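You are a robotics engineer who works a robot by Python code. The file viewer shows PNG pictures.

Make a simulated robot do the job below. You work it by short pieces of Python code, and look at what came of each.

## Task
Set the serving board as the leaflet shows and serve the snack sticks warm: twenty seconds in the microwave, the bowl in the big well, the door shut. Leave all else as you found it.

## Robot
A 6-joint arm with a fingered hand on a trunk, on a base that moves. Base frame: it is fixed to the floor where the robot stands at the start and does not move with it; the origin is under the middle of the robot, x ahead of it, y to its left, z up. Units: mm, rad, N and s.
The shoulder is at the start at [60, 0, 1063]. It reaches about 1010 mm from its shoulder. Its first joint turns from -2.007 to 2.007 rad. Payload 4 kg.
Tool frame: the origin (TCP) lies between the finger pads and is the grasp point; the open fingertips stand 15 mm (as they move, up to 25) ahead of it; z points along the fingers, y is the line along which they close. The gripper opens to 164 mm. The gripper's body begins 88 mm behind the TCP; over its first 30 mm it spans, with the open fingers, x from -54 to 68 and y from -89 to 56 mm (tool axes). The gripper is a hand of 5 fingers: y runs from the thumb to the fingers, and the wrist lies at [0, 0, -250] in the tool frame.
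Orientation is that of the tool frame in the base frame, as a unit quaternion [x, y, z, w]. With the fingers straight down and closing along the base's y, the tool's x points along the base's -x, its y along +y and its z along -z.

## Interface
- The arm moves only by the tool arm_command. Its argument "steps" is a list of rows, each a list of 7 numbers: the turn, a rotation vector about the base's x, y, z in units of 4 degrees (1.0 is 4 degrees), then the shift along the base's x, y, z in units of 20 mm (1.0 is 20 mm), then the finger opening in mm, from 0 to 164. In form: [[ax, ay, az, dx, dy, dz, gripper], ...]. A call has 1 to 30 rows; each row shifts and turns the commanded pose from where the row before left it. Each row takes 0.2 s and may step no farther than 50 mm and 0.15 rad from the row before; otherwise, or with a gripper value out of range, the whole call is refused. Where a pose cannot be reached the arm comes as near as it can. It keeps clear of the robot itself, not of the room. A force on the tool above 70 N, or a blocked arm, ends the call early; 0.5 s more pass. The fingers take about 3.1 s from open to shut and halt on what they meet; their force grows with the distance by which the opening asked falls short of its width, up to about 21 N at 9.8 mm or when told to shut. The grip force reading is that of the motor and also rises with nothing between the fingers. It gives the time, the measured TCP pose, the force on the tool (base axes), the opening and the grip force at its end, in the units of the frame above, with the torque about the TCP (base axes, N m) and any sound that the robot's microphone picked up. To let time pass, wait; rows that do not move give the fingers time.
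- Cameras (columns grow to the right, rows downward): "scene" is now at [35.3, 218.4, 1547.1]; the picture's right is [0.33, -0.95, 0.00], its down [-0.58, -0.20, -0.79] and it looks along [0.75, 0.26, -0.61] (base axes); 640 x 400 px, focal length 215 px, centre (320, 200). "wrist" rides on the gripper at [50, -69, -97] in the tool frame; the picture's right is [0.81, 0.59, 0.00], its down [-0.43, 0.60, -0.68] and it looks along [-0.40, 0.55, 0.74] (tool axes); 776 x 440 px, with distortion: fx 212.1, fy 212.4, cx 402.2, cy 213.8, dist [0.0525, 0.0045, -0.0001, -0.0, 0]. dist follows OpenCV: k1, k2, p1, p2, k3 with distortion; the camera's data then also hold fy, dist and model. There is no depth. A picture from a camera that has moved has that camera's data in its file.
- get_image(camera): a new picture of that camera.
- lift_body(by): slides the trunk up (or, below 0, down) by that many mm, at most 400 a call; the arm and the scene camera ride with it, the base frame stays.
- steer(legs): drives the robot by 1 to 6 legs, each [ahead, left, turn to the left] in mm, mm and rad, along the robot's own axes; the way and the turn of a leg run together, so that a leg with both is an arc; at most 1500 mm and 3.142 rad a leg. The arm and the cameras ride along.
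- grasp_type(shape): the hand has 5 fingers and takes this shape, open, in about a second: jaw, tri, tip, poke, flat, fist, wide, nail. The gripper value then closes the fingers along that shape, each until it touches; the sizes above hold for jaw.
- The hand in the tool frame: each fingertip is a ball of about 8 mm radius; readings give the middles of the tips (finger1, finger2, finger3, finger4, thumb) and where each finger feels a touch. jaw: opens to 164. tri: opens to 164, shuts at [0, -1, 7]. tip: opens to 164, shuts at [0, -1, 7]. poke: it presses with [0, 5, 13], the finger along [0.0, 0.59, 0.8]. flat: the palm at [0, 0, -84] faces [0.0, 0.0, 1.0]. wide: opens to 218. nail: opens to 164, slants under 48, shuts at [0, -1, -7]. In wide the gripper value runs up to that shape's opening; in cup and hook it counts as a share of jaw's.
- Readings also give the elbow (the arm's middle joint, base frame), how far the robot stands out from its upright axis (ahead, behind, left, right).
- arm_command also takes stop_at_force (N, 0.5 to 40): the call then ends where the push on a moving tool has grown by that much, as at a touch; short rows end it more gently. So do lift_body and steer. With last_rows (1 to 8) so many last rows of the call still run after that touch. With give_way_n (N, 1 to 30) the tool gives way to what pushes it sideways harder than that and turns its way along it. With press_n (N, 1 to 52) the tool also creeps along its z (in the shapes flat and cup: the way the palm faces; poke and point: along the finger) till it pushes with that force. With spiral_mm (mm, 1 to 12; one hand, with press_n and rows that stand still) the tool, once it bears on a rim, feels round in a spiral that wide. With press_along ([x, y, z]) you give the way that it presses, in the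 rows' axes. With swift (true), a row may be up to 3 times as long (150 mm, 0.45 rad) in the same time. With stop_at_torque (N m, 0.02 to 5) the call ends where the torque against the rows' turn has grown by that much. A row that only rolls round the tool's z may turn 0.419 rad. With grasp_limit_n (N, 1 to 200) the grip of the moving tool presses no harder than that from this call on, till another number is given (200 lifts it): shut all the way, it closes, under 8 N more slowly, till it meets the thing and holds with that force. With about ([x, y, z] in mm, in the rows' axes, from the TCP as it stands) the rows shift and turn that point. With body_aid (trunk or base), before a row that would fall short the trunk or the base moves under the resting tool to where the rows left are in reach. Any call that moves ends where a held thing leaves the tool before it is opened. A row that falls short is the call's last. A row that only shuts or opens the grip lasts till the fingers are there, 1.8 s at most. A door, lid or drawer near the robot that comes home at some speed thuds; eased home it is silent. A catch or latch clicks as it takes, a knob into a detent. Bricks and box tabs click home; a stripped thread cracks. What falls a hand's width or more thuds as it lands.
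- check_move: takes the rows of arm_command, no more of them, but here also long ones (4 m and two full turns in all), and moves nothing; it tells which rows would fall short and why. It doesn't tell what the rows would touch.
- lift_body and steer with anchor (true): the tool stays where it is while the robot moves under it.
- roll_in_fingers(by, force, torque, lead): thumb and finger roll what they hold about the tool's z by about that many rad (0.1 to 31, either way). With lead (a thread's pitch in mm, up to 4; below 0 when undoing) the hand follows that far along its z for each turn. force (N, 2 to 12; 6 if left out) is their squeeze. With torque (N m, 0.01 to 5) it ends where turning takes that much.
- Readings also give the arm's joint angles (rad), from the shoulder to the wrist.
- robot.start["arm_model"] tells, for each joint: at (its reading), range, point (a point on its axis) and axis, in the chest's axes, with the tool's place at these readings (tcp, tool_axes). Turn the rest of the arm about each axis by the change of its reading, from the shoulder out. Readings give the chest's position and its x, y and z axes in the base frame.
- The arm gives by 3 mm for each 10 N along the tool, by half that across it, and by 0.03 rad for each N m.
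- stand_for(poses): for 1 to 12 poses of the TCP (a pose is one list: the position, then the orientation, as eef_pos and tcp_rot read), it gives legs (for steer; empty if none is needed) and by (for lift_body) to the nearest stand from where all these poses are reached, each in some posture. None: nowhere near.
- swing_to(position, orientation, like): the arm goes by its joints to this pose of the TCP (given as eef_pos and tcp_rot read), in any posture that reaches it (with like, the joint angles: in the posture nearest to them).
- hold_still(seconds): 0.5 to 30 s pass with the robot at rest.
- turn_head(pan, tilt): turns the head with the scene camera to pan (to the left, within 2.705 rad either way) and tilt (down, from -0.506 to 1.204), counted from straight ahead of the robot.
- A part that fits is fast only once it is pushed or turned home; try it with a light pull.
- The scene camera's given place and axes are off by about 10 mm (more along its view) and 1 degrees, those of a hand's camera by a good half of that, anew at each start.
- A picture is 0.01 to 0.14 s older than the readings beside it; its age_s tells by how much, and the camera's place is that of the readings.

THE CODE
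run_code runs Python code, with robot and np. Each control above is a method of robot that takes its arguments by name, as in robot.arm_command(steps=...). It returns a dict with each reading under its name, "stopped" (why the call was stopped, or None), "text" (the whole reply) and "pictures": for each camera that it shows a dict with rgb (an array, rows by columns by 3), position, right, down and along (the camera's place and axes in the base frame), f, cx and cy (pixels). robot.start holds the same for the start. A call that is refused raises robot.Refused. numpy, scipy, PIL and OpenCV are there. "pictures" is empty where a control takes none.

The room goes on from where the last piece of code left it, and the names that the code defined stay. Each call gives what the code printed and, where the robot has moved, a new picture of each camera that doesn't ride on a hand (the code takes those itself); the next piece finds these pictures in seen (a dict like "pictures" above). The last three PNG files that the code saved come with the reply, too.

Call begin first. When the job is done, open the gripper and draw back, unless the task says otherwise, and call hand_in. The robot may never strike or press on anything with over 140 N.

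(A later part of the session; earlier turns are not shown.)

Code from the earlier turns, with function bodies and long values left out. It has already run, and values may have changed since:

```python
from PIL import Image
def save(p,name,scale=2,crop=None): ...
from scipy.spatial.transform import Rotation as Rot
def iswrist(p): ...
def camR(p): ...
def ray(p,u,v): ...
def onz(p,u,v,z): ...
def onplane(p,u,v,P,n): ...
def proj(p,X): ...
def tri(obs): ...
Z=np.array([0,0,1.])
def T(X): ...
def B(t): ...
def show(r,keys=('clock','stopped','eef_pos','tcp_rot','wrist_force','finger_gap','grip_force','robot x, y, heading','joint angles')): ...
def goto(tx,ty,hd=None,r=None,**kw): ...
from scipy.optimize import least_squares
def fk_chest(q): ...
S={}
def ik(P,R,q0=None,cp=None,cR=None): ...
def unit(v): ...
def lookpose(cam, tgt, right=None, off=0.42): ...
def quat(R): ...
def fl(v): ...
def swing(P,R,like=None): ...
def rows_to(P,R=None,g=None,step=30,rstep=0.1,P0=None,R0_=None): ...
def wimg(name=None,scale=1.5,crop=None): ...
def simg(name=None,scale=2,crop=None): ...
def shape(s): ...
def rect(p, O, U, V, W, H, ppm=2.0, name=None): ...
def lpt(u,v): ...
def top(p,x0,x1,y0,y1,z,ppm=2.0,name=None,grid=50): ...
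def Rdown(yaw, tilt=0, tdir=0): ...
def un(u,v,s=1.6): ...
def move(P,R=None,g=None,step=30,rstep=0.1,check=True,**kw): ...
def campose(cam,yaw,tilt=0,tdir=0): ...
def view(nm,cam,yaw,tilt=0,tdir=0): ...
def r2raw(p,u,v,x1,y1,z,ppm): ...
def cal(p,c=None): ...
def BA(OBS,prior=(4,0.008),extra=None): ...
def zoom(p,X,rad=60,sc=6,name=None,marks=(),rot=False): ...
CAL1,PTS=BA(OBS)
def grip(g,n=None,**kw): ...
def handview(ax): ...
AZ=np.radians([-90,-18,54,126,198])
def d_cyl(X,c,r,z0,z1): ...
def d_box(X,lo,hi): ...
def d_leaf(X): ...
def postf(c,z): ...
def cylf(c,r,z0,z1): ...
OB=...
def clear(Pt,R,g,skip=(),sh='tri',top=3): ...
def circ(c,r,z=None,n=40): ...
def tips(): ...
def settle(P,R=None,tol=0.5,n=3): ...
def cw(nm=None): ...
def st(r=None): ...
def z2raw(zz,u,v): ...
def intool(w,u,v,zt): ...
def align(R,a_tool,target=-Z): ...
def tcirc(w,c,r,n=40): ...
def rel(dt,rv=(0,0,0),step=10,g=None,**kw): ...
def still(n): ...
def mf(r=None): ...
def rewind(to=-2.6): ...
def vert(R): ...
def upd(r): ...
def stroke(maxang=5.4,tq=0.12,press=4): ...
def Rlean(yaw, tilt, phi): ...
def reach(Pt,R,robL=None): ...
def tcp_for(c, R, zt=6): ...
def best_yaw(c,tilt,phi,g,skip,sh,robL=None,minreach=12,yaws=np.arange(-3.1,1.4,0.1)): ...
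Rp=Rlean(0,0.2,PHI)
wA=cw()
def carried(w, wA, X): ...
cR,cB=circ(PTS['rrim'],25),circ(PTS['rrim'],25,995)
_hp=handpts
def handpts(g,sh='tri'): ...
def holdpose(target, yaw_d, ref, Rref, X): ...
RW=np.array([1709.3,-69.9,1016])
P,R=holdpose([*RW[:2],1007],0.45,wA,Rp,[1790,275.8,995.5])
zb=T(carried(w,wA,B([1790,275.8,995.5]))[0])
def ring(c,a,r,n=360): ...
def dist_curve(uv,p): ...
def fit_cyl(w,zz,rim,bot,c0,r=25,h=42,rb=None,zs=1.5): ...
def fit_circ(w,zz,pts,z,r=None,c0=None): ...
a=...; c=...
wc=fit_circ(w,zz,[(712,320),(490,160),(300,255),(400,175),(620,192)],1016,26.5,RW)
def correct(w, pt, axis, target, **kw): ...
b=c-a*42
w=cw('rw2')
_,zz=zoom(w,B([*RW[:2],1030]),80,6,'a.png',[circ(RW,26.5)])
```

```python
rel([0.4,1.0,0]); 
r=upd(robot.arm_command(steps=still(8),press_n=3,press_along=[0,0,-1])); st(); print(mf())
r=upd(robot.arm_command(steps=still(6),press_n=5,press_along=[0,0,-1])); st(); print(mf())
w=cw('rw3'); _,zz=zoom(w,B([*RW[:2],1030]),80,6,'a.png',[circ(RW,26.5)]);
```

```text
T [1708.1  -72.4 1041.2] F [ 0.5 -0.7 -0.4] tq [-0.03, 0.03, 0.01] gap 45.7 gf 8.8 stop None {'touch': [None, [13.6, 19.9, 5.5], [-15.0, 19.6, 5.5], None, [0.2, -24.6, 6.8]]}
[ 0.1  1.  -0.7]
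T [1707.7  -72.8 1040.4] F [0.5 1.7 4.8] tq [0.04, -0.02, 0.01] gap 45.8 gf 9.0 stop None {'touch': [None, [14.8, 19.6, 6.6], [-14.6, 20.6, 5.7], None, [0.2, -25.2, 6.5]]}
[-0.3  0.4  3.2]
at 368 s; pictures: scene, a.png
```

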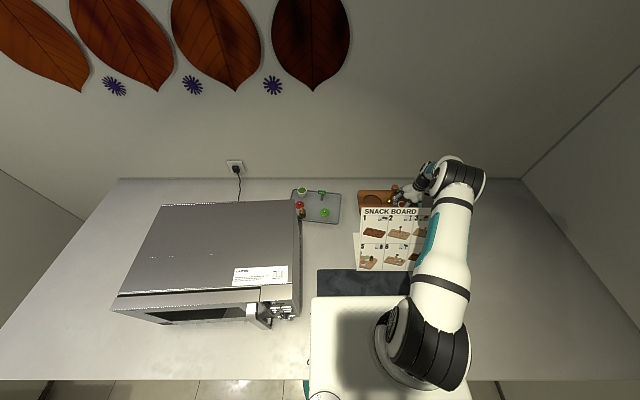

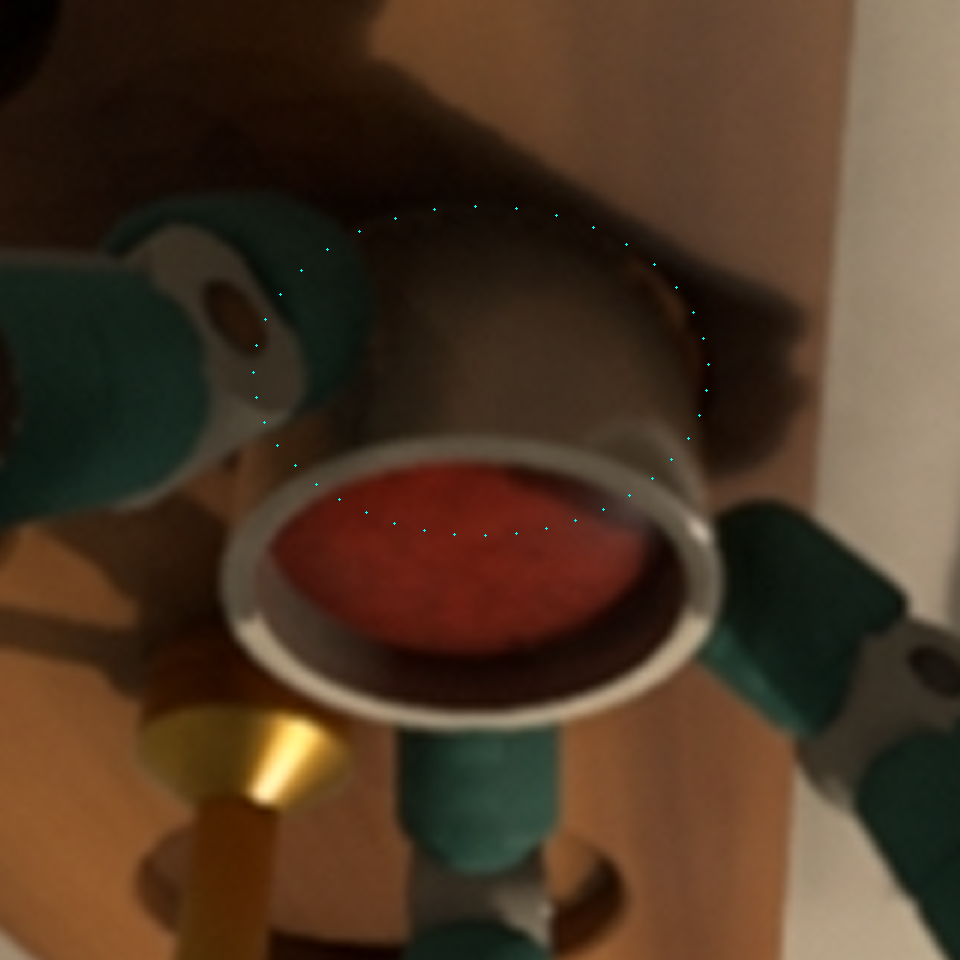

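```python
rel([0,0,1]); grip(64); st()
rel([0,-2,40],step=8,stop_at_force=4); st()
w=cw('rw4'); a1=top(w,1669,1749,-110,-30,1047,6,grid=10)
rel([0,-10,130],step=25)
OB['rcup']=cylf([1708.5,-70],25.5,1005,1048)
Image.fromarray(np.hstack([a1,zoom(w,B([*RW[:2],1030]),60,4)[0]])).save('a.png')
for tilt in (0.22,0.25):
  for phi in np.radians([-90,-72,-54]):
    print(tilt,round(np.degrees(phi)),'pickG',best_yaw([1822.6,451.5,1025],tilt,phi,66,('gcup','trayrim'),'tri',minreach=10))
    for rl in (60,0,-60): print('    placeG',rl,best_yaw([1795.5,-71,1036],tilt,phi,62,('board',),'tri',robL=rl))
```

```text
T [1708.   -71.9 1039.3] F [-0.3 -0.  -1. ] tq [0.01, 0.02, 0.02] gap 63.7 gf 0.0 stop None {}
T [1707.4  -73.6 1080.4] F [0.3 0.3 0.2] tq [0.01, -0.01, 0.01] gap 63.7 gf 0.1 stop None {}
0.22 -90 pickG (12.0, np.float64(-1.1), 13, [(12.0, 'rlid', 't0'), (12.2, 'table', 't0')])
    placeG 60 (2.6, np.float64(-0.8), 57, [(2.6, 'post', 'palm'), (4.1, 'rcup', 'f1g')])
    placeG 0 (9.4, np.float64(0.3), 12, [(9.4, 'post', 'p2'), (11.8, 'wall', 'f4')])
    placeG -60 (12.0, np.float64(0.4), 15, [(12.0, 'wall', 'f4'), (13.2, 'post', 'p2')])
0.22 -72 pickG (9.5, np.float64(-1.0), 13, [(9.5, 'table', 'f1g'), (10.1, 'rlid', 'f1g')])
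    placeG 60 (11.2, np.float64(0.3), 16, [(11.2, 'post', 'p2'), (12.6, 'wall', 'f4')])
    placeG 0 (13.2, np.float64(0.5), 18, [(13.2, 'rcup', 'm2'), (13.9, 'wall', 'f4')])
    placeG -60 (13.2, np.float64(0.5), 26, [(13.2, 'rcup', 'm2'), (13.9, 'wall', 'f4')])
0.22 -54 pickG (-4.3, np.float64(-0.8), 12, [(-4.3, 'rlid', 'f1g'), (5.1, 'table', 'f1g')])
    placeG 60 (13.3, np.float64(0.4), 27, [(13.3, 'post', 't2'), (13.9, 'wall', 'f4')])
    placeG 0 (13.3, np.float64(0.4), 40, [(13.3, 'post', 't2'), (13.9, 'wall', 'f4')])
    placeG -60 (13.3, np.float64(0.4), 48, [(13.3, 'post', 't2'), (13.9, 'wall', 'f4')])
0.25 -90 pickG (11.0, np.float64(-1.1), 20, [(11.0, 'table', 't0'), (11.7, 'rlid', 't0')])
    placeG 60 (3.8, np.float64(-0.8), 60, [(3.8, 'rcup', 'f1g'), (4.0, 'post', 'palm')])
    placeG 0 (7.2, np.float64(0.2), 14, [(7.2, 'post', 'p2'), (11.5, 'rcup', 'f1g')])
    placeG -60 (10.6, np.float64(0.3), 17, [(10.6, 'post', 'p2'), (11.7, 'wall', 'f4')])
0.25 -72 pickG (7.9, np.float64(-1.0), 19, [(7.9, 'table', 'f1g'), (10.2, 'rlid', 'f1g')])
    placeG 60 (12.4, np.float64(0.3), 14, [(12.4, 'post', 'p2'), (12.6, 'wall', 'f4')])
    placeG 0 (13.4, np.float64(0.5), 15, [(13.4, 'rcup', 'm2'), (13.8, 'wall', 'f4')])
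    placeG -60 (13.4, np.float64(0.5), 23, [(13.4, 'rcup', 'm2'), (13.8, 'wall', 'f4')])
0.25 -54 pickG (2.9, np.float64(-1.0), 14, [(2.9, 'table', 'f1g'), (9.2, 'rlid', 'f1g')])
    placeG 60 (13.6, np.float64(0.4), 27, [(13.6, 'post', 't2'), (13.9, 'rcup', 'm2')])
    placeG 0 (13.6, np.float64(0.4), 40, [(13.6, 'post', 't2'), (13.9, 'rcup', 'm2')])
    placeG -60 (13.6, np.float64(0.4), 49, [(13.6, 'post', 't2'), (13.9, 'rcup', 'm2')])
at 374 s; pictures: scene, a.png
```

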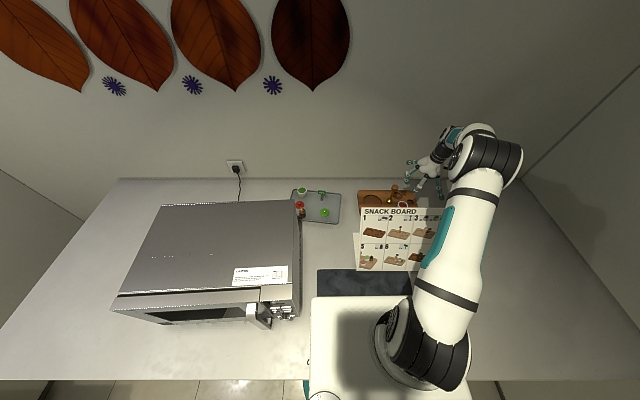

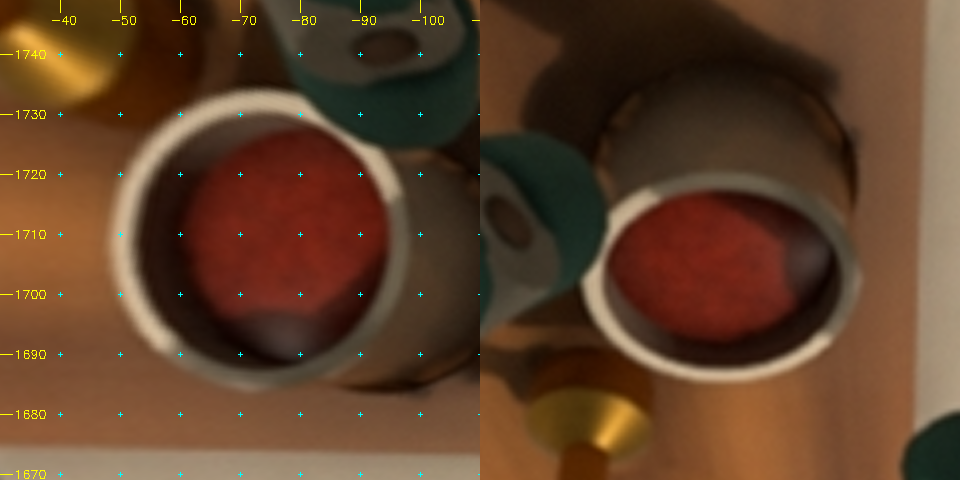

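```python
OB['rcup']=cylf([1709,-70.5],25.5,1003,1045)
Rp=Rlean(-1.05,0.24,np.radians(-74)); Pp=tcp_for([1822.6,451.5,1025],Rp); print(clear(Pp,Rp,66,('gcup',),top=5),reach(Pp,Rp))
grip(66)
move(B([1740,0,1260]),Rlean(0,0.24,np.radians(-74)))
move(B([1760,330,1260]),Rp); move(B(Pp+[-5,0,120]),Rp); move(B(Pp+[0,0,45]),Rp,step=15); st()
w=cw('gc1'); a1=zoom(w,B([1822,451,1035]),80,4,None,[circ(PTS['grim'],25,1037),circ(PTS['grim'],25,995)]+list(tips()))[0];
Image.fromarray(np.hstack([a1,top(w,1782,1862,411,491,1037,8,grid=10)])).save('a.png')
```

```text
[(-2.9, 'trayrim', 'f1g'), (9.1, 'table', 'f1g'), (13.8, 'rlid', 'f1g'), (21.4, 'picks', 'cam'), (23.5, 'sign', 'f4')] 17.08919239739305
T [1819.4  453.6 1078.7] F [-0.1 -0.7  0.7] tq [0.0, 0.0, -0.02] gap 66.0 gf 0.0 stop None {}
at 384 s; pictures: scene, a.png
```

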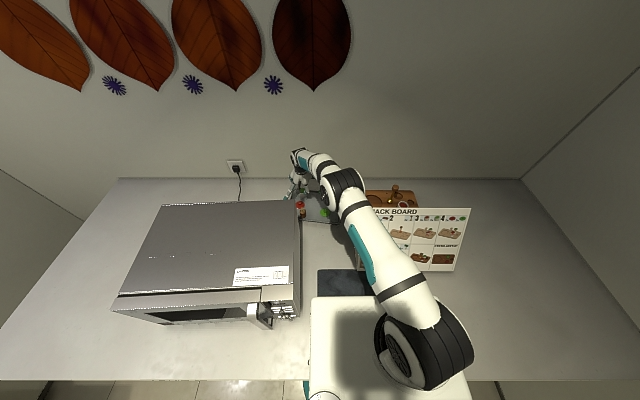

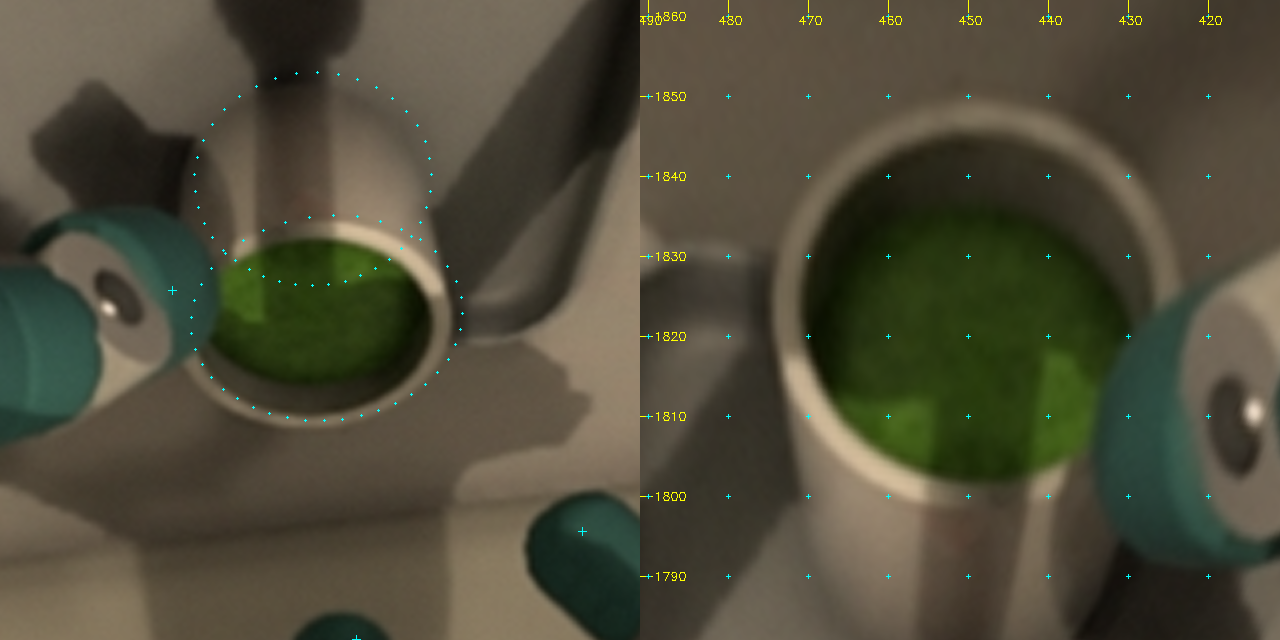

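```python
GC=np.array([1824,449.3,1037]); Pp=tcp_for([*GC[:2],1026],Rp)
rel([*(Pp[:2]-T(w['tp'])[:2]),0]); st()
rel([0,0,Pp[2]-T(S['p'])[2]+0.5],step=7,stop_at_force=3); st()
grip(58); grip(0,grasp_limit_n=4); st()
grip(0,grasp_limit_n=9); upd(robot.hold_still(seconds=0.5)); st(); print(mf())
wA=cw()
rel([0,0,20],step=6); upd(robot.hold_still(seconds=0.8)); st(); print(mf())
wB=cw()
cR,cB=circ(GC,25),circ(GC,25,995)
Image.fromarray(np.hstack([zoom(w,carried(w,wA,B(GC-[0,0,12]))[0],80,5,None,[carried(w,wA,cR),carried(w,wA,cB)])[0] for w in (wA,wB)])).save('a.png')
```

```text
T [1821.8  448.4 1077. ] F [ 0.4 -0.8  1.1] tq [0.0, 0.0, -0.01] gap 66.0 gf 0.0 stop None {}
T [1823.7  448.3 1031.9] F [-0.1  0.   0.1] tq [-0.02, 0.01, -0.01] gap 66.0 gf 0.0 stop None {}
T [1823.1  448.7 1031.4] F [ 0.1 -0.7 -1.1] tq [-0.02, 0.05, 0.04] gap 49.0 gf 4.2 stop None {'touch': [None, [16.3, 21.5, 5.7], [-12.7, 18.5, 4.7], None, [1.5, -27.0, 7.9]]}
T [1823.   448.8 1031.6] F [-0.8  0.7  0.5] tq [-0.06, 0.03, -0.01] gap 47.3 gf 8.9 stop None {'touch': [None, [16.0, 20.8, 6.6], [-12.0, 17.4, 5.1], None, [1.8, -27.5, 6.6]]}
[-0.3 -0.   0. ]
T [1822.   447.7 1051.3] F [ 0.1  0.2 -1.8] tq [-0.02, 0.02, 0.02] gap 47.4 gf 9.0 stop None {'touch': [None, [15.5, 21.6, 6.2], [-11.8, 18.1, 6.5], None, [2.1, -26.9, 7.4]]}
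[-0.1 -0.2 -1. ]
at 393 s; pictures: scene, a.png
```

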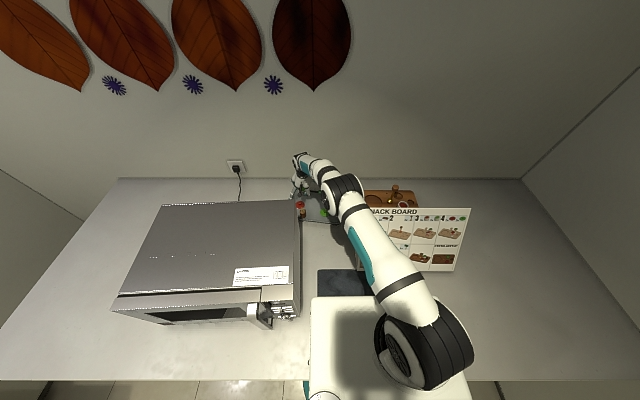

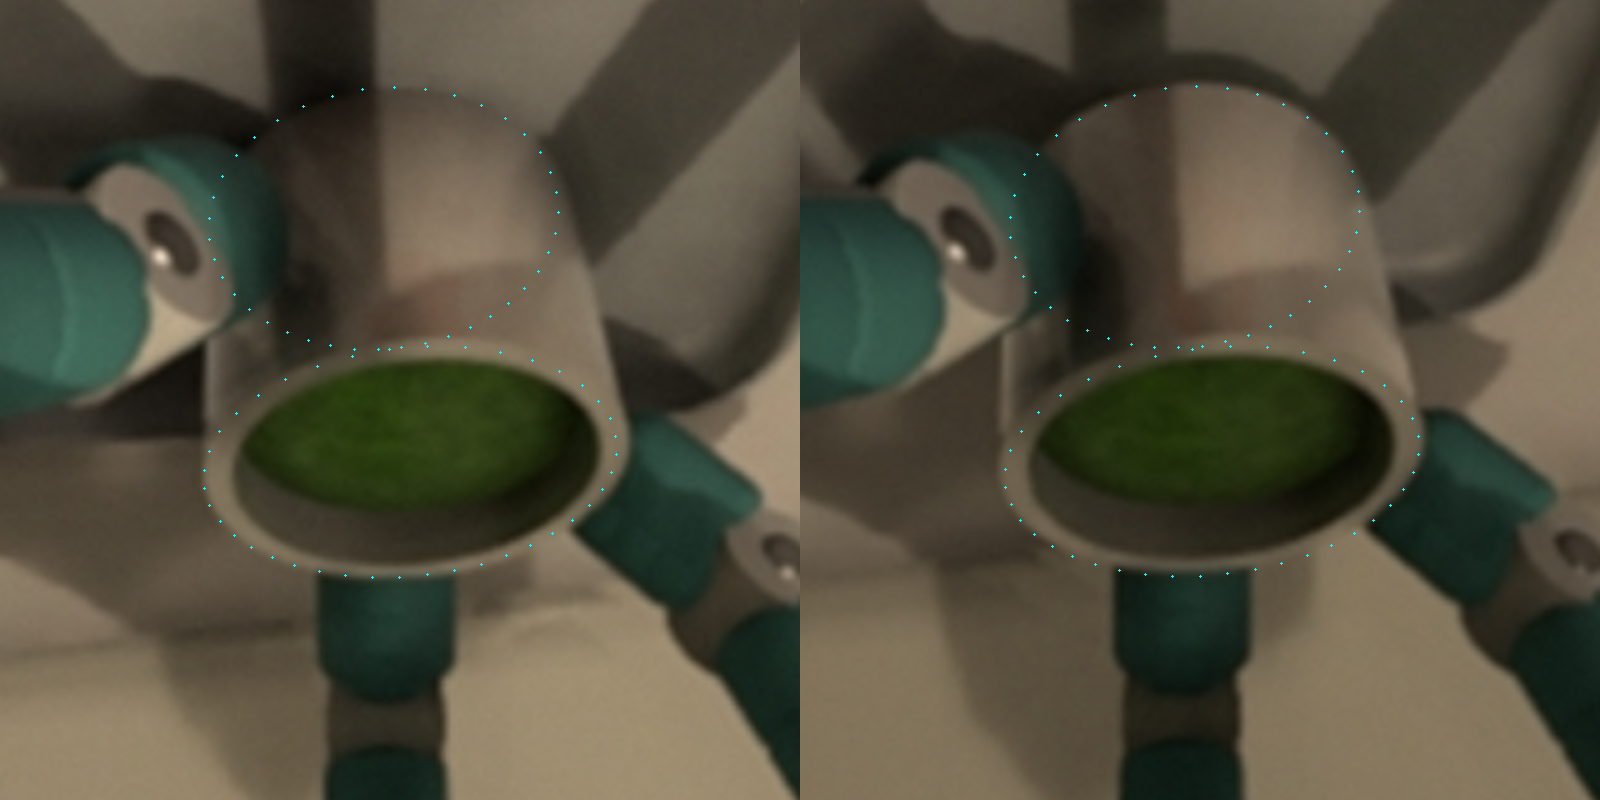

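```python
GW=np.array([1795.0,-71.2,1014])
move(B([1815,445,1130]),Rp,step=15); move(B([1770,380,1220]),Rp,step=20)
P,R=holdpose([*GW[:2],1004],1.5,wA,Rp,[*GC[:2],995.5]); print(T(P),clear(T(P),R,60,top=5),reach(T(P),R,20))
move(B([1760,200,1220]),R,step=20,rstep=0.06)
r=upd(goto(1032,20)); print(T(S['cp']),r['robot x, y, heading']); st()
move(P+Z*170,R,step=20); move(P+Z*26,R,step=12,stop_at_force=3); st()
w=cw('gw1')
zb=T(carried(w,wA,B([*GC[:2],995.5]))[0]); print(zb)
_,zz=zoom(w,B([*GW[:2],1040]),80,6,'a.png',[carried(w,wA,cR),carried(w,wA,cB),circ(GW,26.5)]);
```

```text
[1795.454  -72.181 1039.999] [(-2.7, 'board', 'f1g'), (13.3, 'wall', 'f4'), (15.7, 'rcup', 'm2'), (15.8, 'post', 't2'), (18.3, 'table', 'f1g')] 12.606787296257039
[1035.785   24.911 1459.7  ] [978.3, 331.6, 0.303]
T [1757.9   52.3 1218.3] F [-0.6  0.2 -1.7] tq [0.0, 0.0, -0.03] gap 48.2 gf 9.2 stop None {'touch': [None, [16.7, 22.0, 6.0], [-11.0, 17.9, 6.3], None, [0.4, -26.6, 6.6]]}
T [1795.5  -73.2 1066.7] F [ 0.1 -0.8 -0.3] tq [0.05, 0.02, -0.01] gap 47.6 gf 9.1 stop None {'touch': [None, [16.5, 21.5, 6.7], [-11.9, 18.2, 5.5], None, [1.9, -27.3, 7.1]]}
[1794.808  -72.107 1030.806]
at 414 s; pictures: scene, a.png
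```

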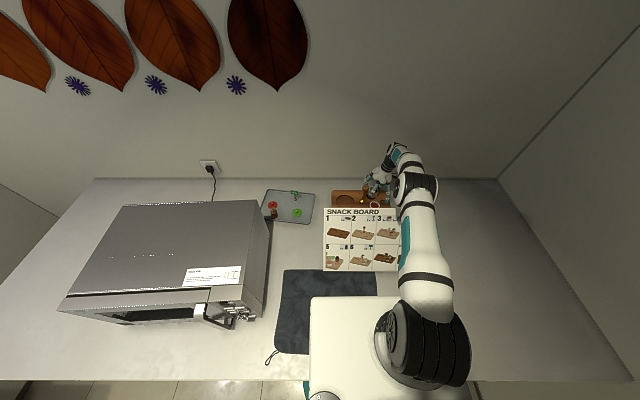

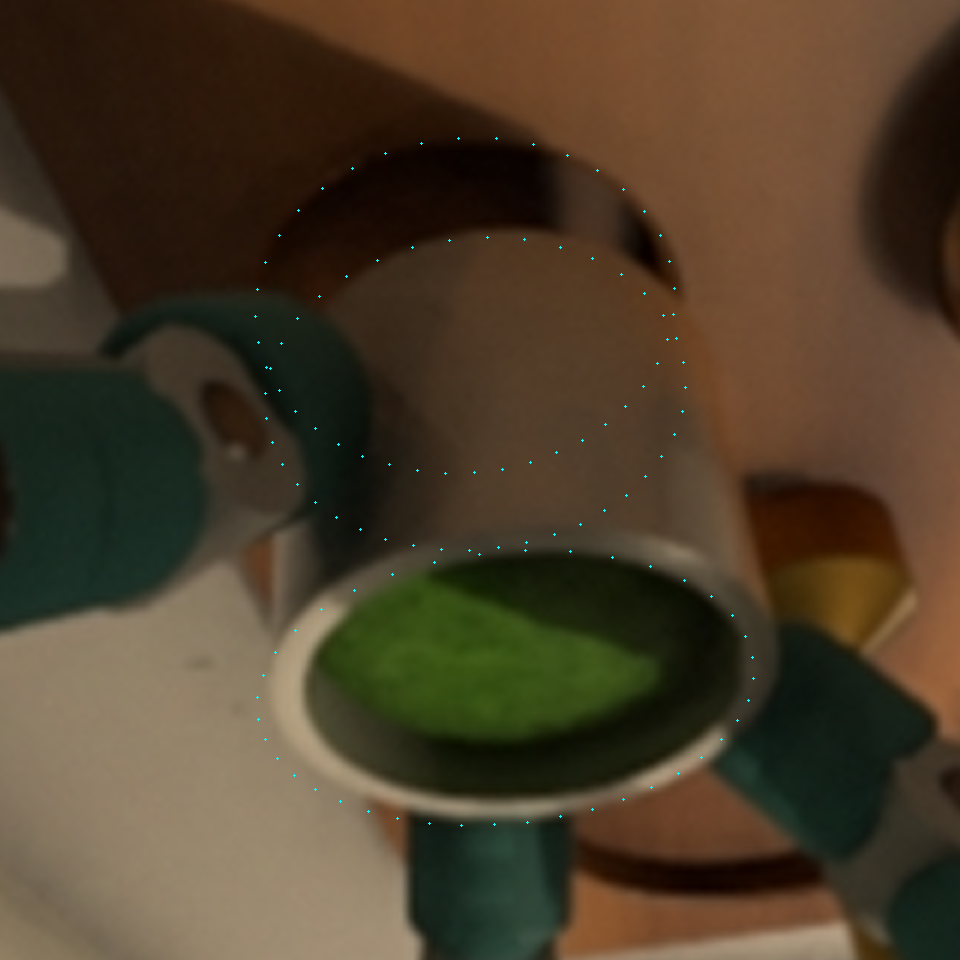

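```python
c,a=fit_cyl(w,zz,[(270,700),(778,655),(530,529),(470,818),(350,573),(700,562),(680,775)],[(500,229),(360,272),(640,268)],zb+[0,0,42])
wc=fit_circ(w,zz,[(683,295),(480,141),(265,270),(370,168),(610,178)],1014,26.5,GW)
b=c-a*42
correct(w,b,a,[wc[0],wc[1],1020]); st()
r=rel([0,0,-18],step=1.5,stop_at_force=3); st()
r=upd(robot.arm_command(steps=still(8),press_n=3,press_along=[0,0,-1])); st(); print(mf())
r=upd(robot.arm_command(steps=still(8),press_n=5,press_along=[0,0,-1])); st(); print(mf())
w=cw('gw2'); _,zz=zoom(w,B([*GW[:2],1030]),80,6,'a.png',[circ(GW,26.5),circ(GW,25,1045)]);
```

```text
rim [1793.1  -73.6 1072. ] axis [ 0.019 -0.041  0.999] bottom [1792.3  -71.8 1030. ] res [ 0.3  1.  -0.3 -0.3  0.5 -0.2 -0.4 -0.2 -0.  -0.4 -0.2  0.1 -0.2]
circle [1794.4  -70.6] [ 0.4 -0.   0.5 -0.2 -0.1]
T [1796.9  -69.4 1056.4] F [-0.1  0.9 -1. ] tq [-0.05, -0.04, 0.02] gap 47.6 gf 9.1 stop None {'touch': [None, [15.8, 20.9, 6.3], [-12.4, 18.3, 6.2], None, [2.2, -27.6, 7.1]]}
   >> 416.6 {'stopped in row 7': "the force on the tool changed by as much as was asked; the commanded pose now lies on the row's line, as far along as the tool got"}
T [1796.3  -71.5 1048.1] F [ 0.3  0.5 -1.6] tq [-0.03, 0.03, 0.07] gap 47.6 gf 8.4 stop stopped in row 7: the force on the tool changed by as much as was asked; the commanded pose now lies on the row's line, as far along as the tool got {'touch': [None, [14.6, 20.9, 5.0], [-12.6, 18.1, 6.3], None, [1.2, -26.9, 6.6]]}
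T [1796.7  -70.5 1048.4] F [1.4 1.4 1.6] tq [-0.04, 0.01, 0.0] gap 47.6 gf 8.5 stop None {'touch': [None, [14.6, 21.4, 5.4], [-12.2, 17.6, 6.0], None, [0.8, -27.8, 7.5]]}
[1.8 1.  1.6]
T [1796.7  -70.7 1047.9] F [3.  2.1 3.2] tq [0.02, -0.02, 0.02] gap 47.1 gf 9.2 stop None {'touch': [None, [15.1, 20.7, 5.5], [-13.0, 18.2, 5.7], None, [1.2, -26.9, 6.6]]}
[3.4 1.5 3.1]
at 421 s; pictures: scene, a.png
```

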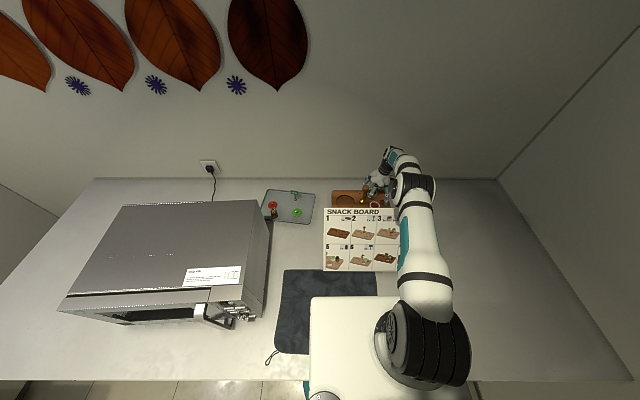

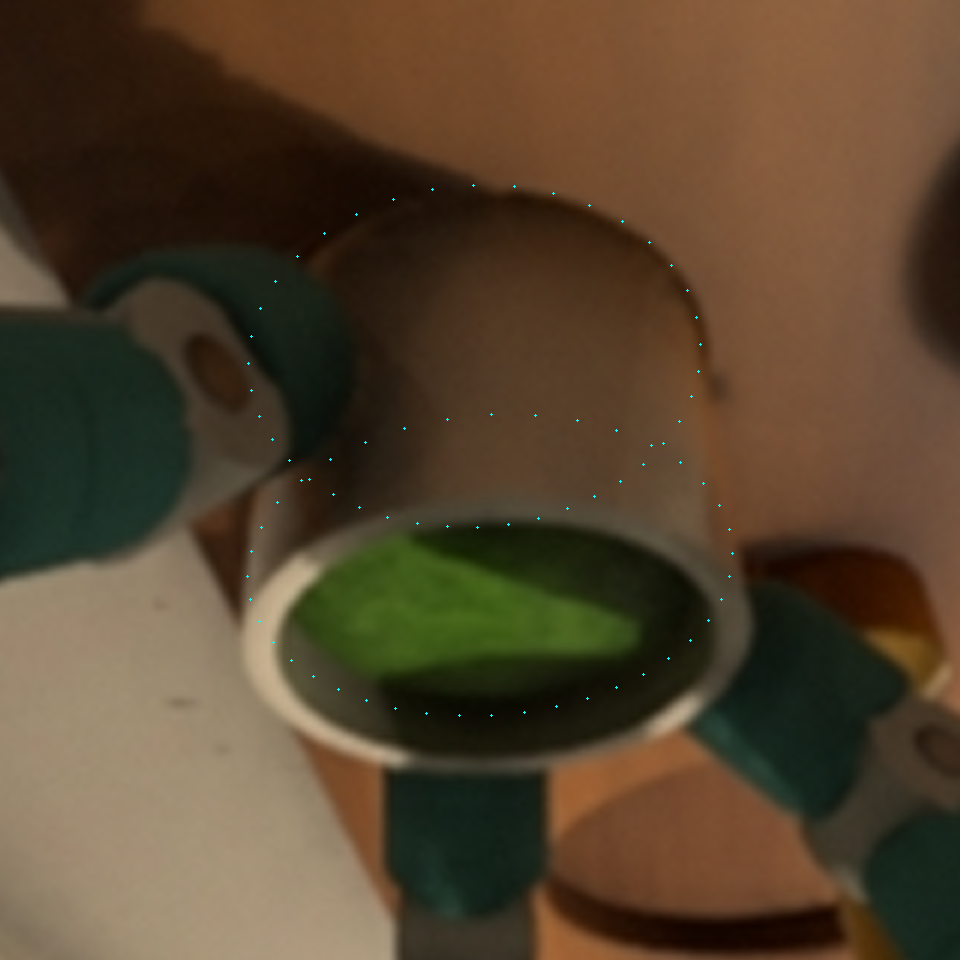

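```python
rel([1.8,0.8,0.8]); upd(robot.hold_still(seconds=0.6)); st(); print(mf())
r=upd(robot.arm_command(steps=still(10),press_n=3,press_along=[0,0,-1])); st(); print(mf())
r=upd(robot.arm_command(steps=still(8),press_n=5,press_along=[0,0,-1])); st(); print(mf())
w=cw('gw3'); _,zz=zoom(w,B([*GW[:2],1030]),80,6,'a.png',[circ(GW,26.5),circ(GW,25,1045)]);
```

```text
T [1796.3  -69.9 1045.3] F [ 0.9  0.5 -1. ] tq [-0.01, 0.02, -0.01] gap 46.5 gf 8.8 stop None {'touch': [None, [16.0, 20.8, 5.8], [-11.7, 17.6, 6.2], None, [1.5, -25.9, 6.9]]}
[1.6 0.7 1.4]
T [1797.5  -69.5 1039.6] F [0.6 0.1 2.1] tq [-0.02, 0.02, -0.03] gap 48.8 gf 9.5 stop None {'touch': [None, [16.6, 20.3, 5.9], [-10.6, 17.0, 5.9], None, [2.3, -26.5, 6.7]]}
[0.4 0.1 0.6]
T [1797.1  -69.6 1039.4] F [ 0.5 -0.2  4.5] tq [-0.03, 0.04, 0.01] gap 48.3 gf 9.4 stop None {'touch': [None, [16.3, 21.4, 6.1], [-11.4, 17.4, 5.9], None, [1.0, -27.1, 7.0]]}
[ 0.3 -0.4  3.6]
at 427 s; pictures: scene, a.png
```

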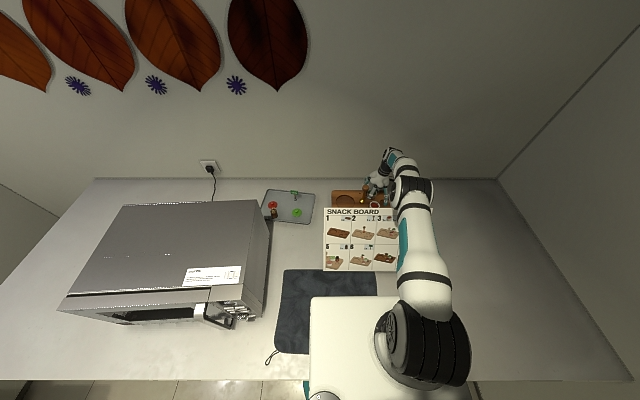

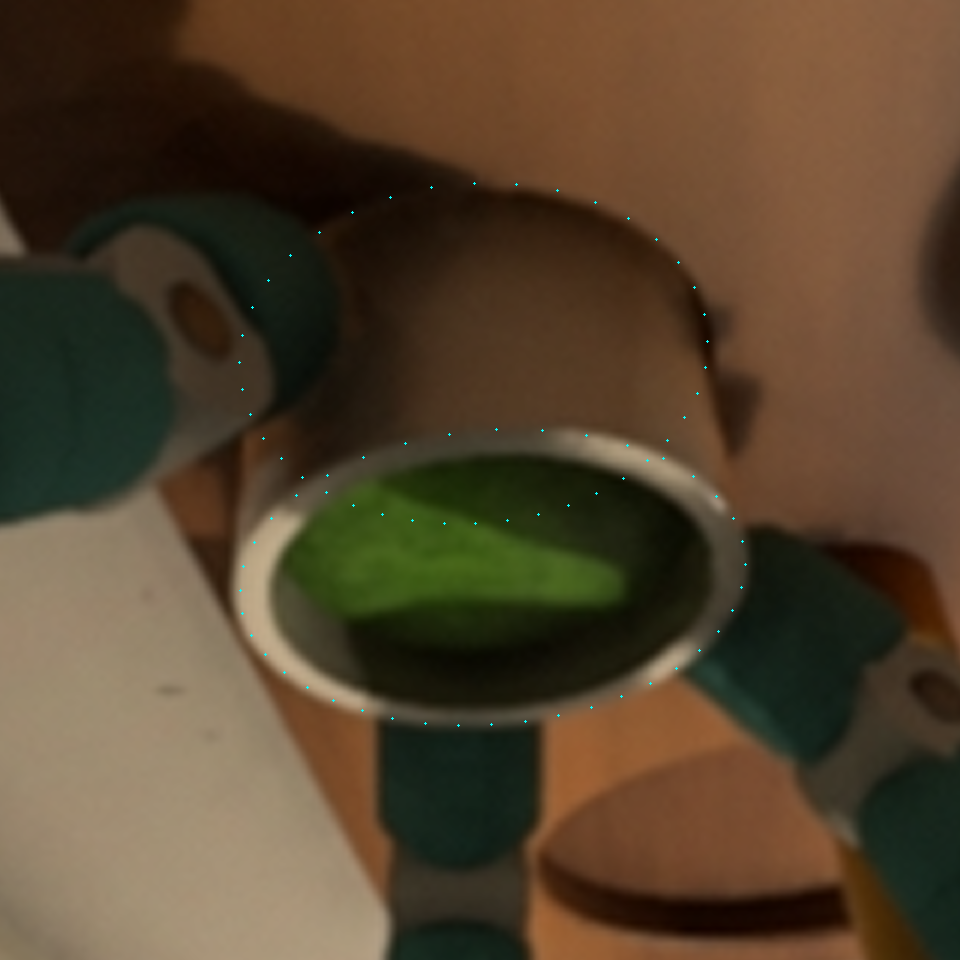

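```python
rel([0,0,1]); grip(63); st()
rel([0,-1,40],step=8,stop_at_force=4); st()
w=cw('gw4'); a1=top(w,1755,1835,-111,-31,1045,6,grid=10)
rel([-5,-8,130],step=25)
OB['gcup']=cylf([1795,-71],25.5,1003,1045); OB['board']=lambda X:d_box(X,[1668,-168,993],[1840,149,1014])
GL=np.array([1699.1,329.6,1013])
for y in np.arange(-2.8,1.3,0.3):
    R=Rdown(y); print(round(y,1),clear(tcp_for(GL,R),R,34,('glid','table')),clear(tcp_for([1795,-71,1061],R),R,30,('gcup','table')),clear(tcp_for([1709,-70.5,1061],R),R,30,('rcup','table'),top=2))
Image.fromarray(a1).save('a.png')
```

```text
T [1798.   -70.5 1038.5] F [ 0.3 -0.5  0.6] tq [-0.01, 0.03, 0.05] gap 64.6 gf 0.1 stop None {}
T [1797.9  -71.6 1079.1] F [ 0.3 -0.1 -0.3] tq [0.02, -0.03, 0.0] gap 64.6 gf 0.0 stop None {}
-2.8 [(-3.0, 'trayrim', 't0'), (17.8, 'sign', 'f1'), (38.2, 'picks', 'p0')] [(1.3, 'post', 'p0'), (7.5, 'rcup', 'f4g'), (37.3, 'wall', 'f1')] [(-9.7, 'post', 'f1'), (7.0, 'leaf', 'f4')]
-2.5 [(-3.0, 'trayrim', 't0'), (9.8, 'rlid', 'f1'), (25.1, 'sign', 'p2')] [(-5.2, 'post', 'p0'), (8.2, 'rcup', 'f4g'), (38.0, 'board', 't0')] [(-20.3, 'post', 'f1'), (13.2, 'leaf', 'f4')]
-2.2 [(-3.0, 'trayrim', 't0'), (0.3, 'rlid', 'f1'), (22.6, 'sign', 'p2')] [(-0.2, 'post', 'p0'), (25.5, 'rcup', 'f4g'), (38.0, 'board', 't0')] [(0.0, 'post', 'f1'), (29.3, 'leaf', 'f4')]
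-1.9 [(-7.4, 'picks', 'f1'), (-3.0, 'trayrim', 't0'), (18.7, 'rlid', 'f1')] [(13.0, 'post', 'p0'), (33.4, 'rcup', 't0'), (38.0, 'board', 't0')] [(13.7, 'post', 'p2'), (33.2, 'gcup', 't2')]
-1.6 [(-13.6, 'picks', 'f1'), (-3.0, 'trayrim', 't0'), (35.5, 'sign', 'p2')] [(-0.2, 'post', 'f1'), (31.7, 'rcup', 't0'), (38.0, 'board', 't0')] [(0.6, 'post', 'p2'), (37.1, 'gcup', 't2')]
-1.3 [(-3.0, 'trayrim', 't0'), (19.8, 'picks', 'f1'), (26.7, 'sign', 'p3')] [(-20.0, 'post', 'f1'), (33.0, 'rcup', 't0'), (38.0, 'board', 't0')] [(-4.6, 'post', 'p2'), (33.7, 'gcup', 't3')]
-1.0 [(-3.0, 'trayrim', 't0'), (22.3, 'sign', 'p3'), (37.4, 'mw', 'f1')] [(-9.9, 'post', 'f1'), (29.0, 'rcup', 'f1g'), (38.0, 'board', 't0')] [(1.8, 'post', 'p2'), (31.7, 'gcup', 't3')]
-0.7 [(-3.0, 'trayrim', 't0'), (25.4, 'sign', 'p3'), (39.2, 'picks', 'p2')] [(8.8, 'post', 'f1'), (9.7, 'rcup', 'f1g'), (38.0, 'board', 't0')] [(14.2, 'post', 'palm'), (15.6, 'leaf', 'f1')]
-0.4 [(-3.0, 'trayrim', 't0'), (33.3, 'sign', 'p3'), (36.9, 'picks', 'p2')] [(6.1, 'post', 'p2'), (7.5, 'rcup', 'f1g'), (38.0, 'board', 't0')] [(2.7, 'post', 'p3'), (7.4, 'leaf', 'f1')]
-0.1 [(-3.0, 'trayrim', 't0'), (16.7, 'sign', 'f4'), (42.6, 'picks', 'p2')] [(-4.1, 'post', 'p2'), (7.5, 'rcup', 'f1g'), (22.9, 'wall', 'f4')] [(-4.5, 'post', 'p3'), (9.7, 'leaf', 'f1')]
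0.2 [(-8.1, 'sign', 'f4'), (-3.0, 'trayrim', 't0'), (50.9, 'picks', 'p3')] [(-3.5, 'post', 'p2'), (13.8, 'wall', 'f4'), (17.5, 'rcup', 'f1g')] [(-0.2, 'post', 'p3'), (7.5, 'gcup', 'f4g')]
0.5 [(-10.3, 'sign', 'f4'), (-3.0, 'trayrim', 't0'), (40.5, 'picks', 'p3')] [(7.6, 'post', 'p2'), (15.0, 'wall', 'f4'), (34.8, 'rcup', 't2')] [(7.5, 'gcup', 'f4g'), (12.6, 'post', 'p3')]
0.8 [(-3.0, 'trayrim', 't0'), (2.7, 'sign', 'f4'), (36.7, 'picks', 'p3')] [(8.7, 'post', 'p3'), (26.5, 'wall', 'f4'), (32.0, 'rcup', 't2')] [(1.4, 'post', 'f4'), (15.7, 'gcup', 'f4g')]
1.1 [(-3.0, 'trayrim', 't0'), (26.8, 'rlid', 'f4'), (29.4, 'sign', 'f4')] [(-2.9, 'post', 'p3'), (32.1, 'rcup', 't2'), (38.0, 'board', 't0')] [(-18.7, 'post', 'f4'), (35.2, 'gcup', 't0')]
at 433 s; pictures: scene, a.png
```

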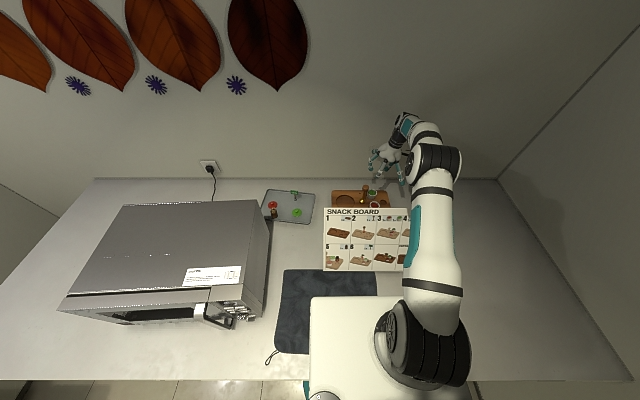

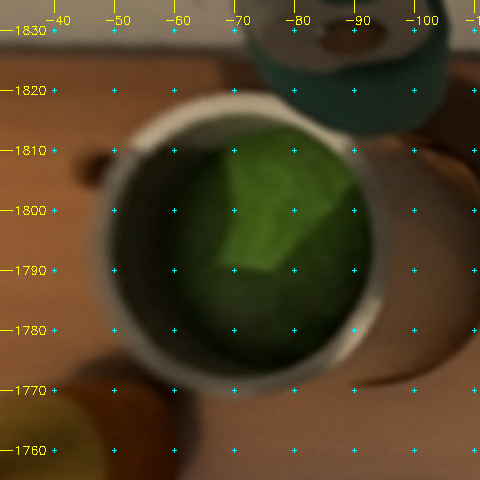

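```python
OB['gcup']=cylf([1794.5,-71.5],25.5,1003,1045)
move(B([1750,50,1260]),Rdown(0))
shape('tip'); grip(34)
Rp=Rdown(-0.4); Pp=tcp_for(GL,Rp)
move(B([1720,329,1240]),Rp); move(B(Pp+[0,0,90]),Rp); 
w0=cw('gl0')
move(B(Pp+[0,0,28]),Rp,step=12); st()
w=cw('gl1')
mk=lambda: [circ(GL,7,1018),circ(GL,25.5,1000.5)]
Image.fromarray(np.hstack([zoom(w0,B(GL),50,8,None,mk())[0],zoom(w,B(GL),80,5,None,mk()+list(tips()))[0]])).save('a.png')
```

```text
T [1698.7  329.2 1046.3] F [-0.1  0.   0.1] tq [-0.02, 0.0, 0.0] gap 35.1 gf 0.0 stop None {}
at 447 s; pictures: scene, a.png
```

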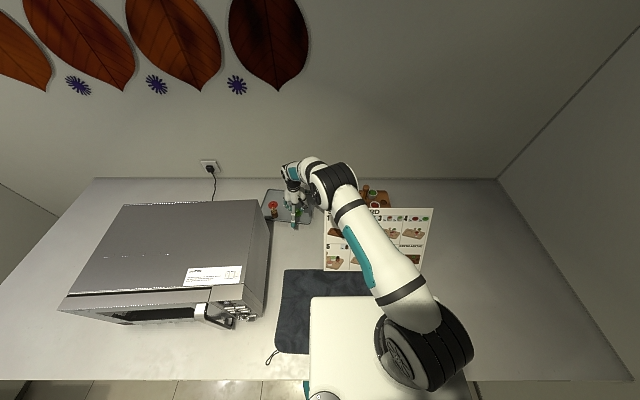

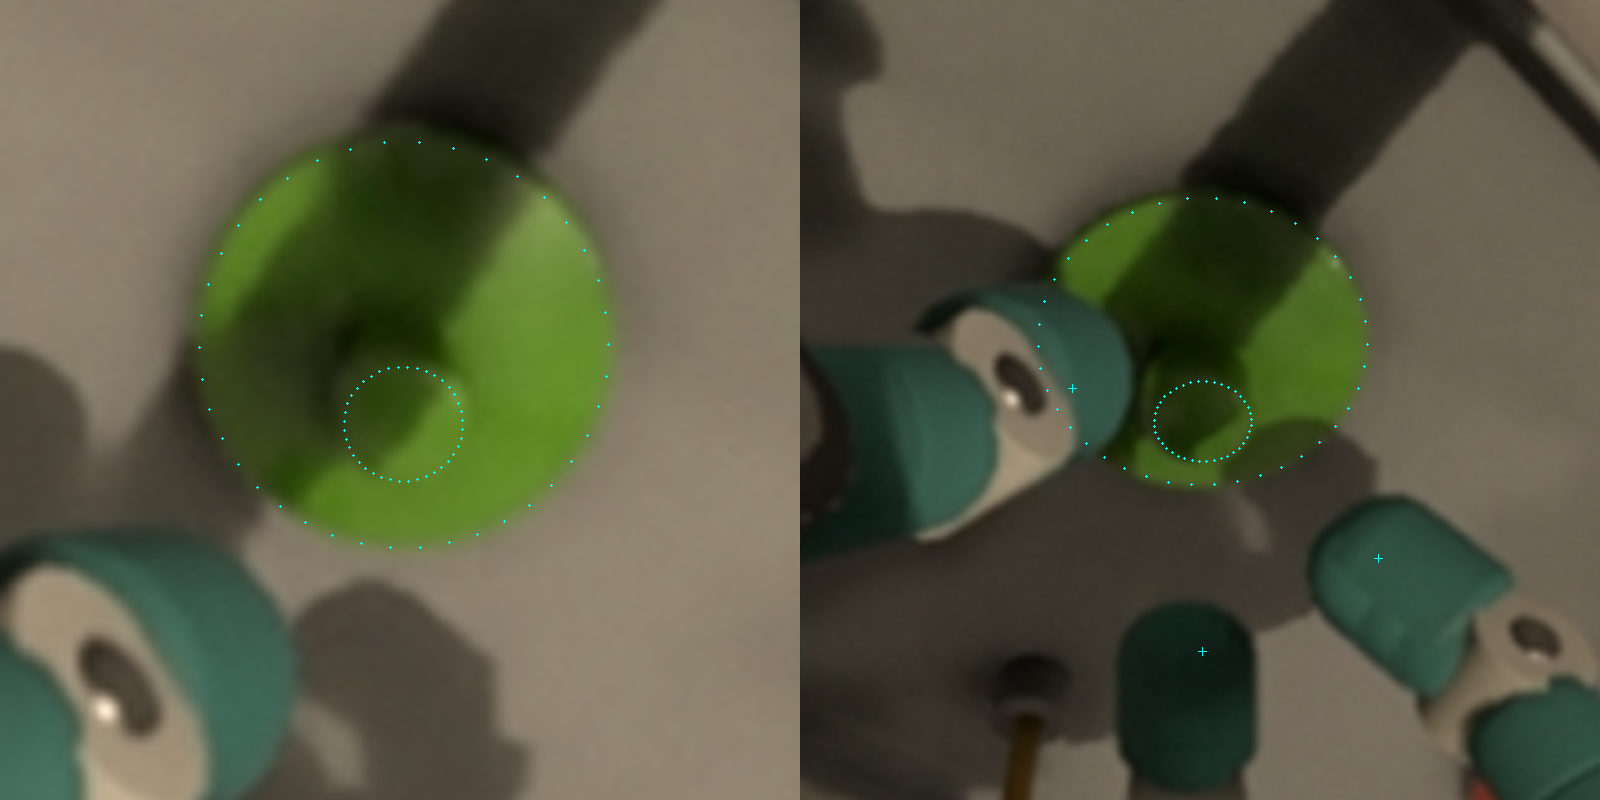

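```python
grip(24); rel([-0.2,-0.6,-18]); 
r=rel([0,0,-14],step=1,stop_at_force=2); st()
rel([0,0,2]); st()
grip(0,grasp_limit_n=4); st()
grip(0,grasp_limit_n=7); upd(robot.hold_still(seconds=0.5)); st(); print(mf())
wA=cw()
rel([0,0,20],step=5); upd(robot.hold_still(seconds=0.8)); st(); print(mf())
wB=cw()
GLc=np.array([1698.8,329,999]); cR,cK=circ(GLc,26),circ(GLc,7.5,1015)
Image.fromarray(np.hstack([zoom(w,carried(w,wA,B(GL))[0],80,5,None,[carried(w,wA,cR),carried(w,wA,cK)])[0] for w in (wA,wB)])).save('a.png')
```

```text
>> 451.5 {'stopped in row 12': "the force on the tool changed by as much as was asked; the commanded pose now lies on the row's line, as far along as the tool got"}
T [1698.9  329.4 1017.8] F [ 0.3 -0.4  1.6] tq [0.05, -0.05, 0.03] gap 23.6 gf 0.0 stop stopped in row 12: the force on the tool changed by as much as was asked; the commanded pose now lies on the row's line, as far along as the tool got {'touch': [None, None, [-8.9, 16.9, 16.5], None, None]}
T [1698.1  328.7 1021. ] F [ 0.6 -0.2 -0.3] tq [0.0, -0.03, 0.03] gap 23.3 gf 0.1 stop None {}
T [1697.9  328.7 1020.7] F [ 0.1  0.3 -0.6] tq [0.01, -0.01, 0.03] gap 12.0 gf 4.1 stop None {'touch': [None, [4.9, 7.7, 6.6], [-3.5, 7.0, 6.9], None, [-0.5, -6.8, 6.4]]}
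T [1697.9  328.8 1020.8] F [-0.5 -0.5  0.7] tq [0.03, -0.02, 0.0] gap 12.5 gf 6.5 stop None {'touch': [None, [4.8, 6.5, 6.5], [-5.0, 6.3, 7.0], None, [0.0, -6.9, 6.6]]}
[ 0.1 -0.   0.1]
T [1698.5  328.5 1039.4] F [-0.  -0.1 -0.8] tq [0.0, -0.02, 0.0] gap 12.5 gf 7.2 stop None {'touch': [None, [4.7, 7.1, 7.3], [-4.9, 6.2, 7.6], None, [-0.3, -7.4, 6.1]]}
[0.1 0.1 0. ]
at 458 s; pictures: scene, a.png
```

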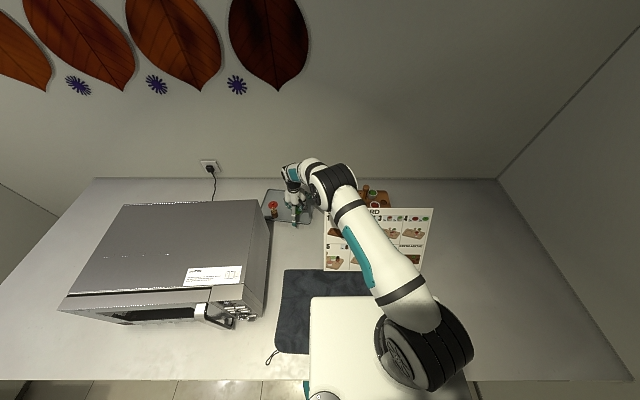

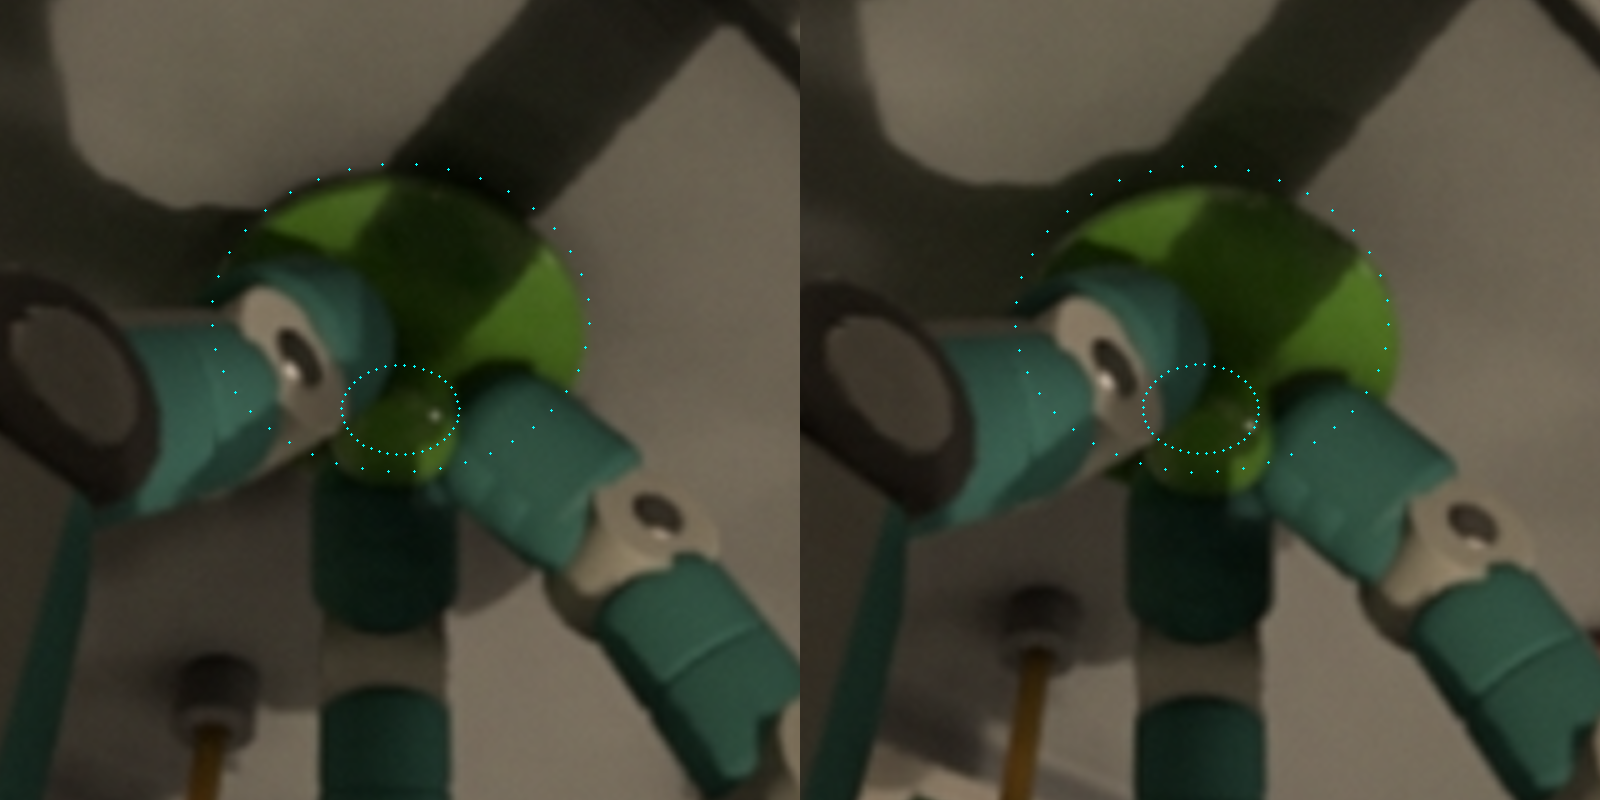

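```python
R=Rdown(0.65); Pt=np.array([1794.5,-71.5,1069]); print(clear(Pt,R,26,('gcup',),top=4),reach(Pt,R))
move(B([1710,325,1210]),Rp,step=20); move(B([1760,100,1210]),R,step=25)
move(B(Pt+[0,0,140]),R,step=25); move(B(Pt+[0,0,18]),R,step=12,stop_at_force=3); st()
w=cw('gl2')
_,zz=zoom(w,B(Pt-[0,0,10]),70,7,'a.png',[tcirc(w,[0,0.3,19.5],25.5),circ([1794.5,-71.5,1045],25),circ(GW,26.5)]);
```

```text
[(15.4, 'post', 'p2'), (20.0, 'wall', 'f4'), (35.3, 'rcup', 't2'), (40.0, 'board', 't0')] 39.7503780246293
T [1793.5  -71.5 1085.5] F [ 0.2 -0.4  0.2] tq [-0.01, 0.0, 0.0] gap 12.7 gf 7.1 stop None {'touch': [None, [5.9, 7.2, 6.4], [-5.0, 5.8, 6.8], None, [0.0, -6.4, 5.8]]}
at 471 s; pictures: scene, a.png
```

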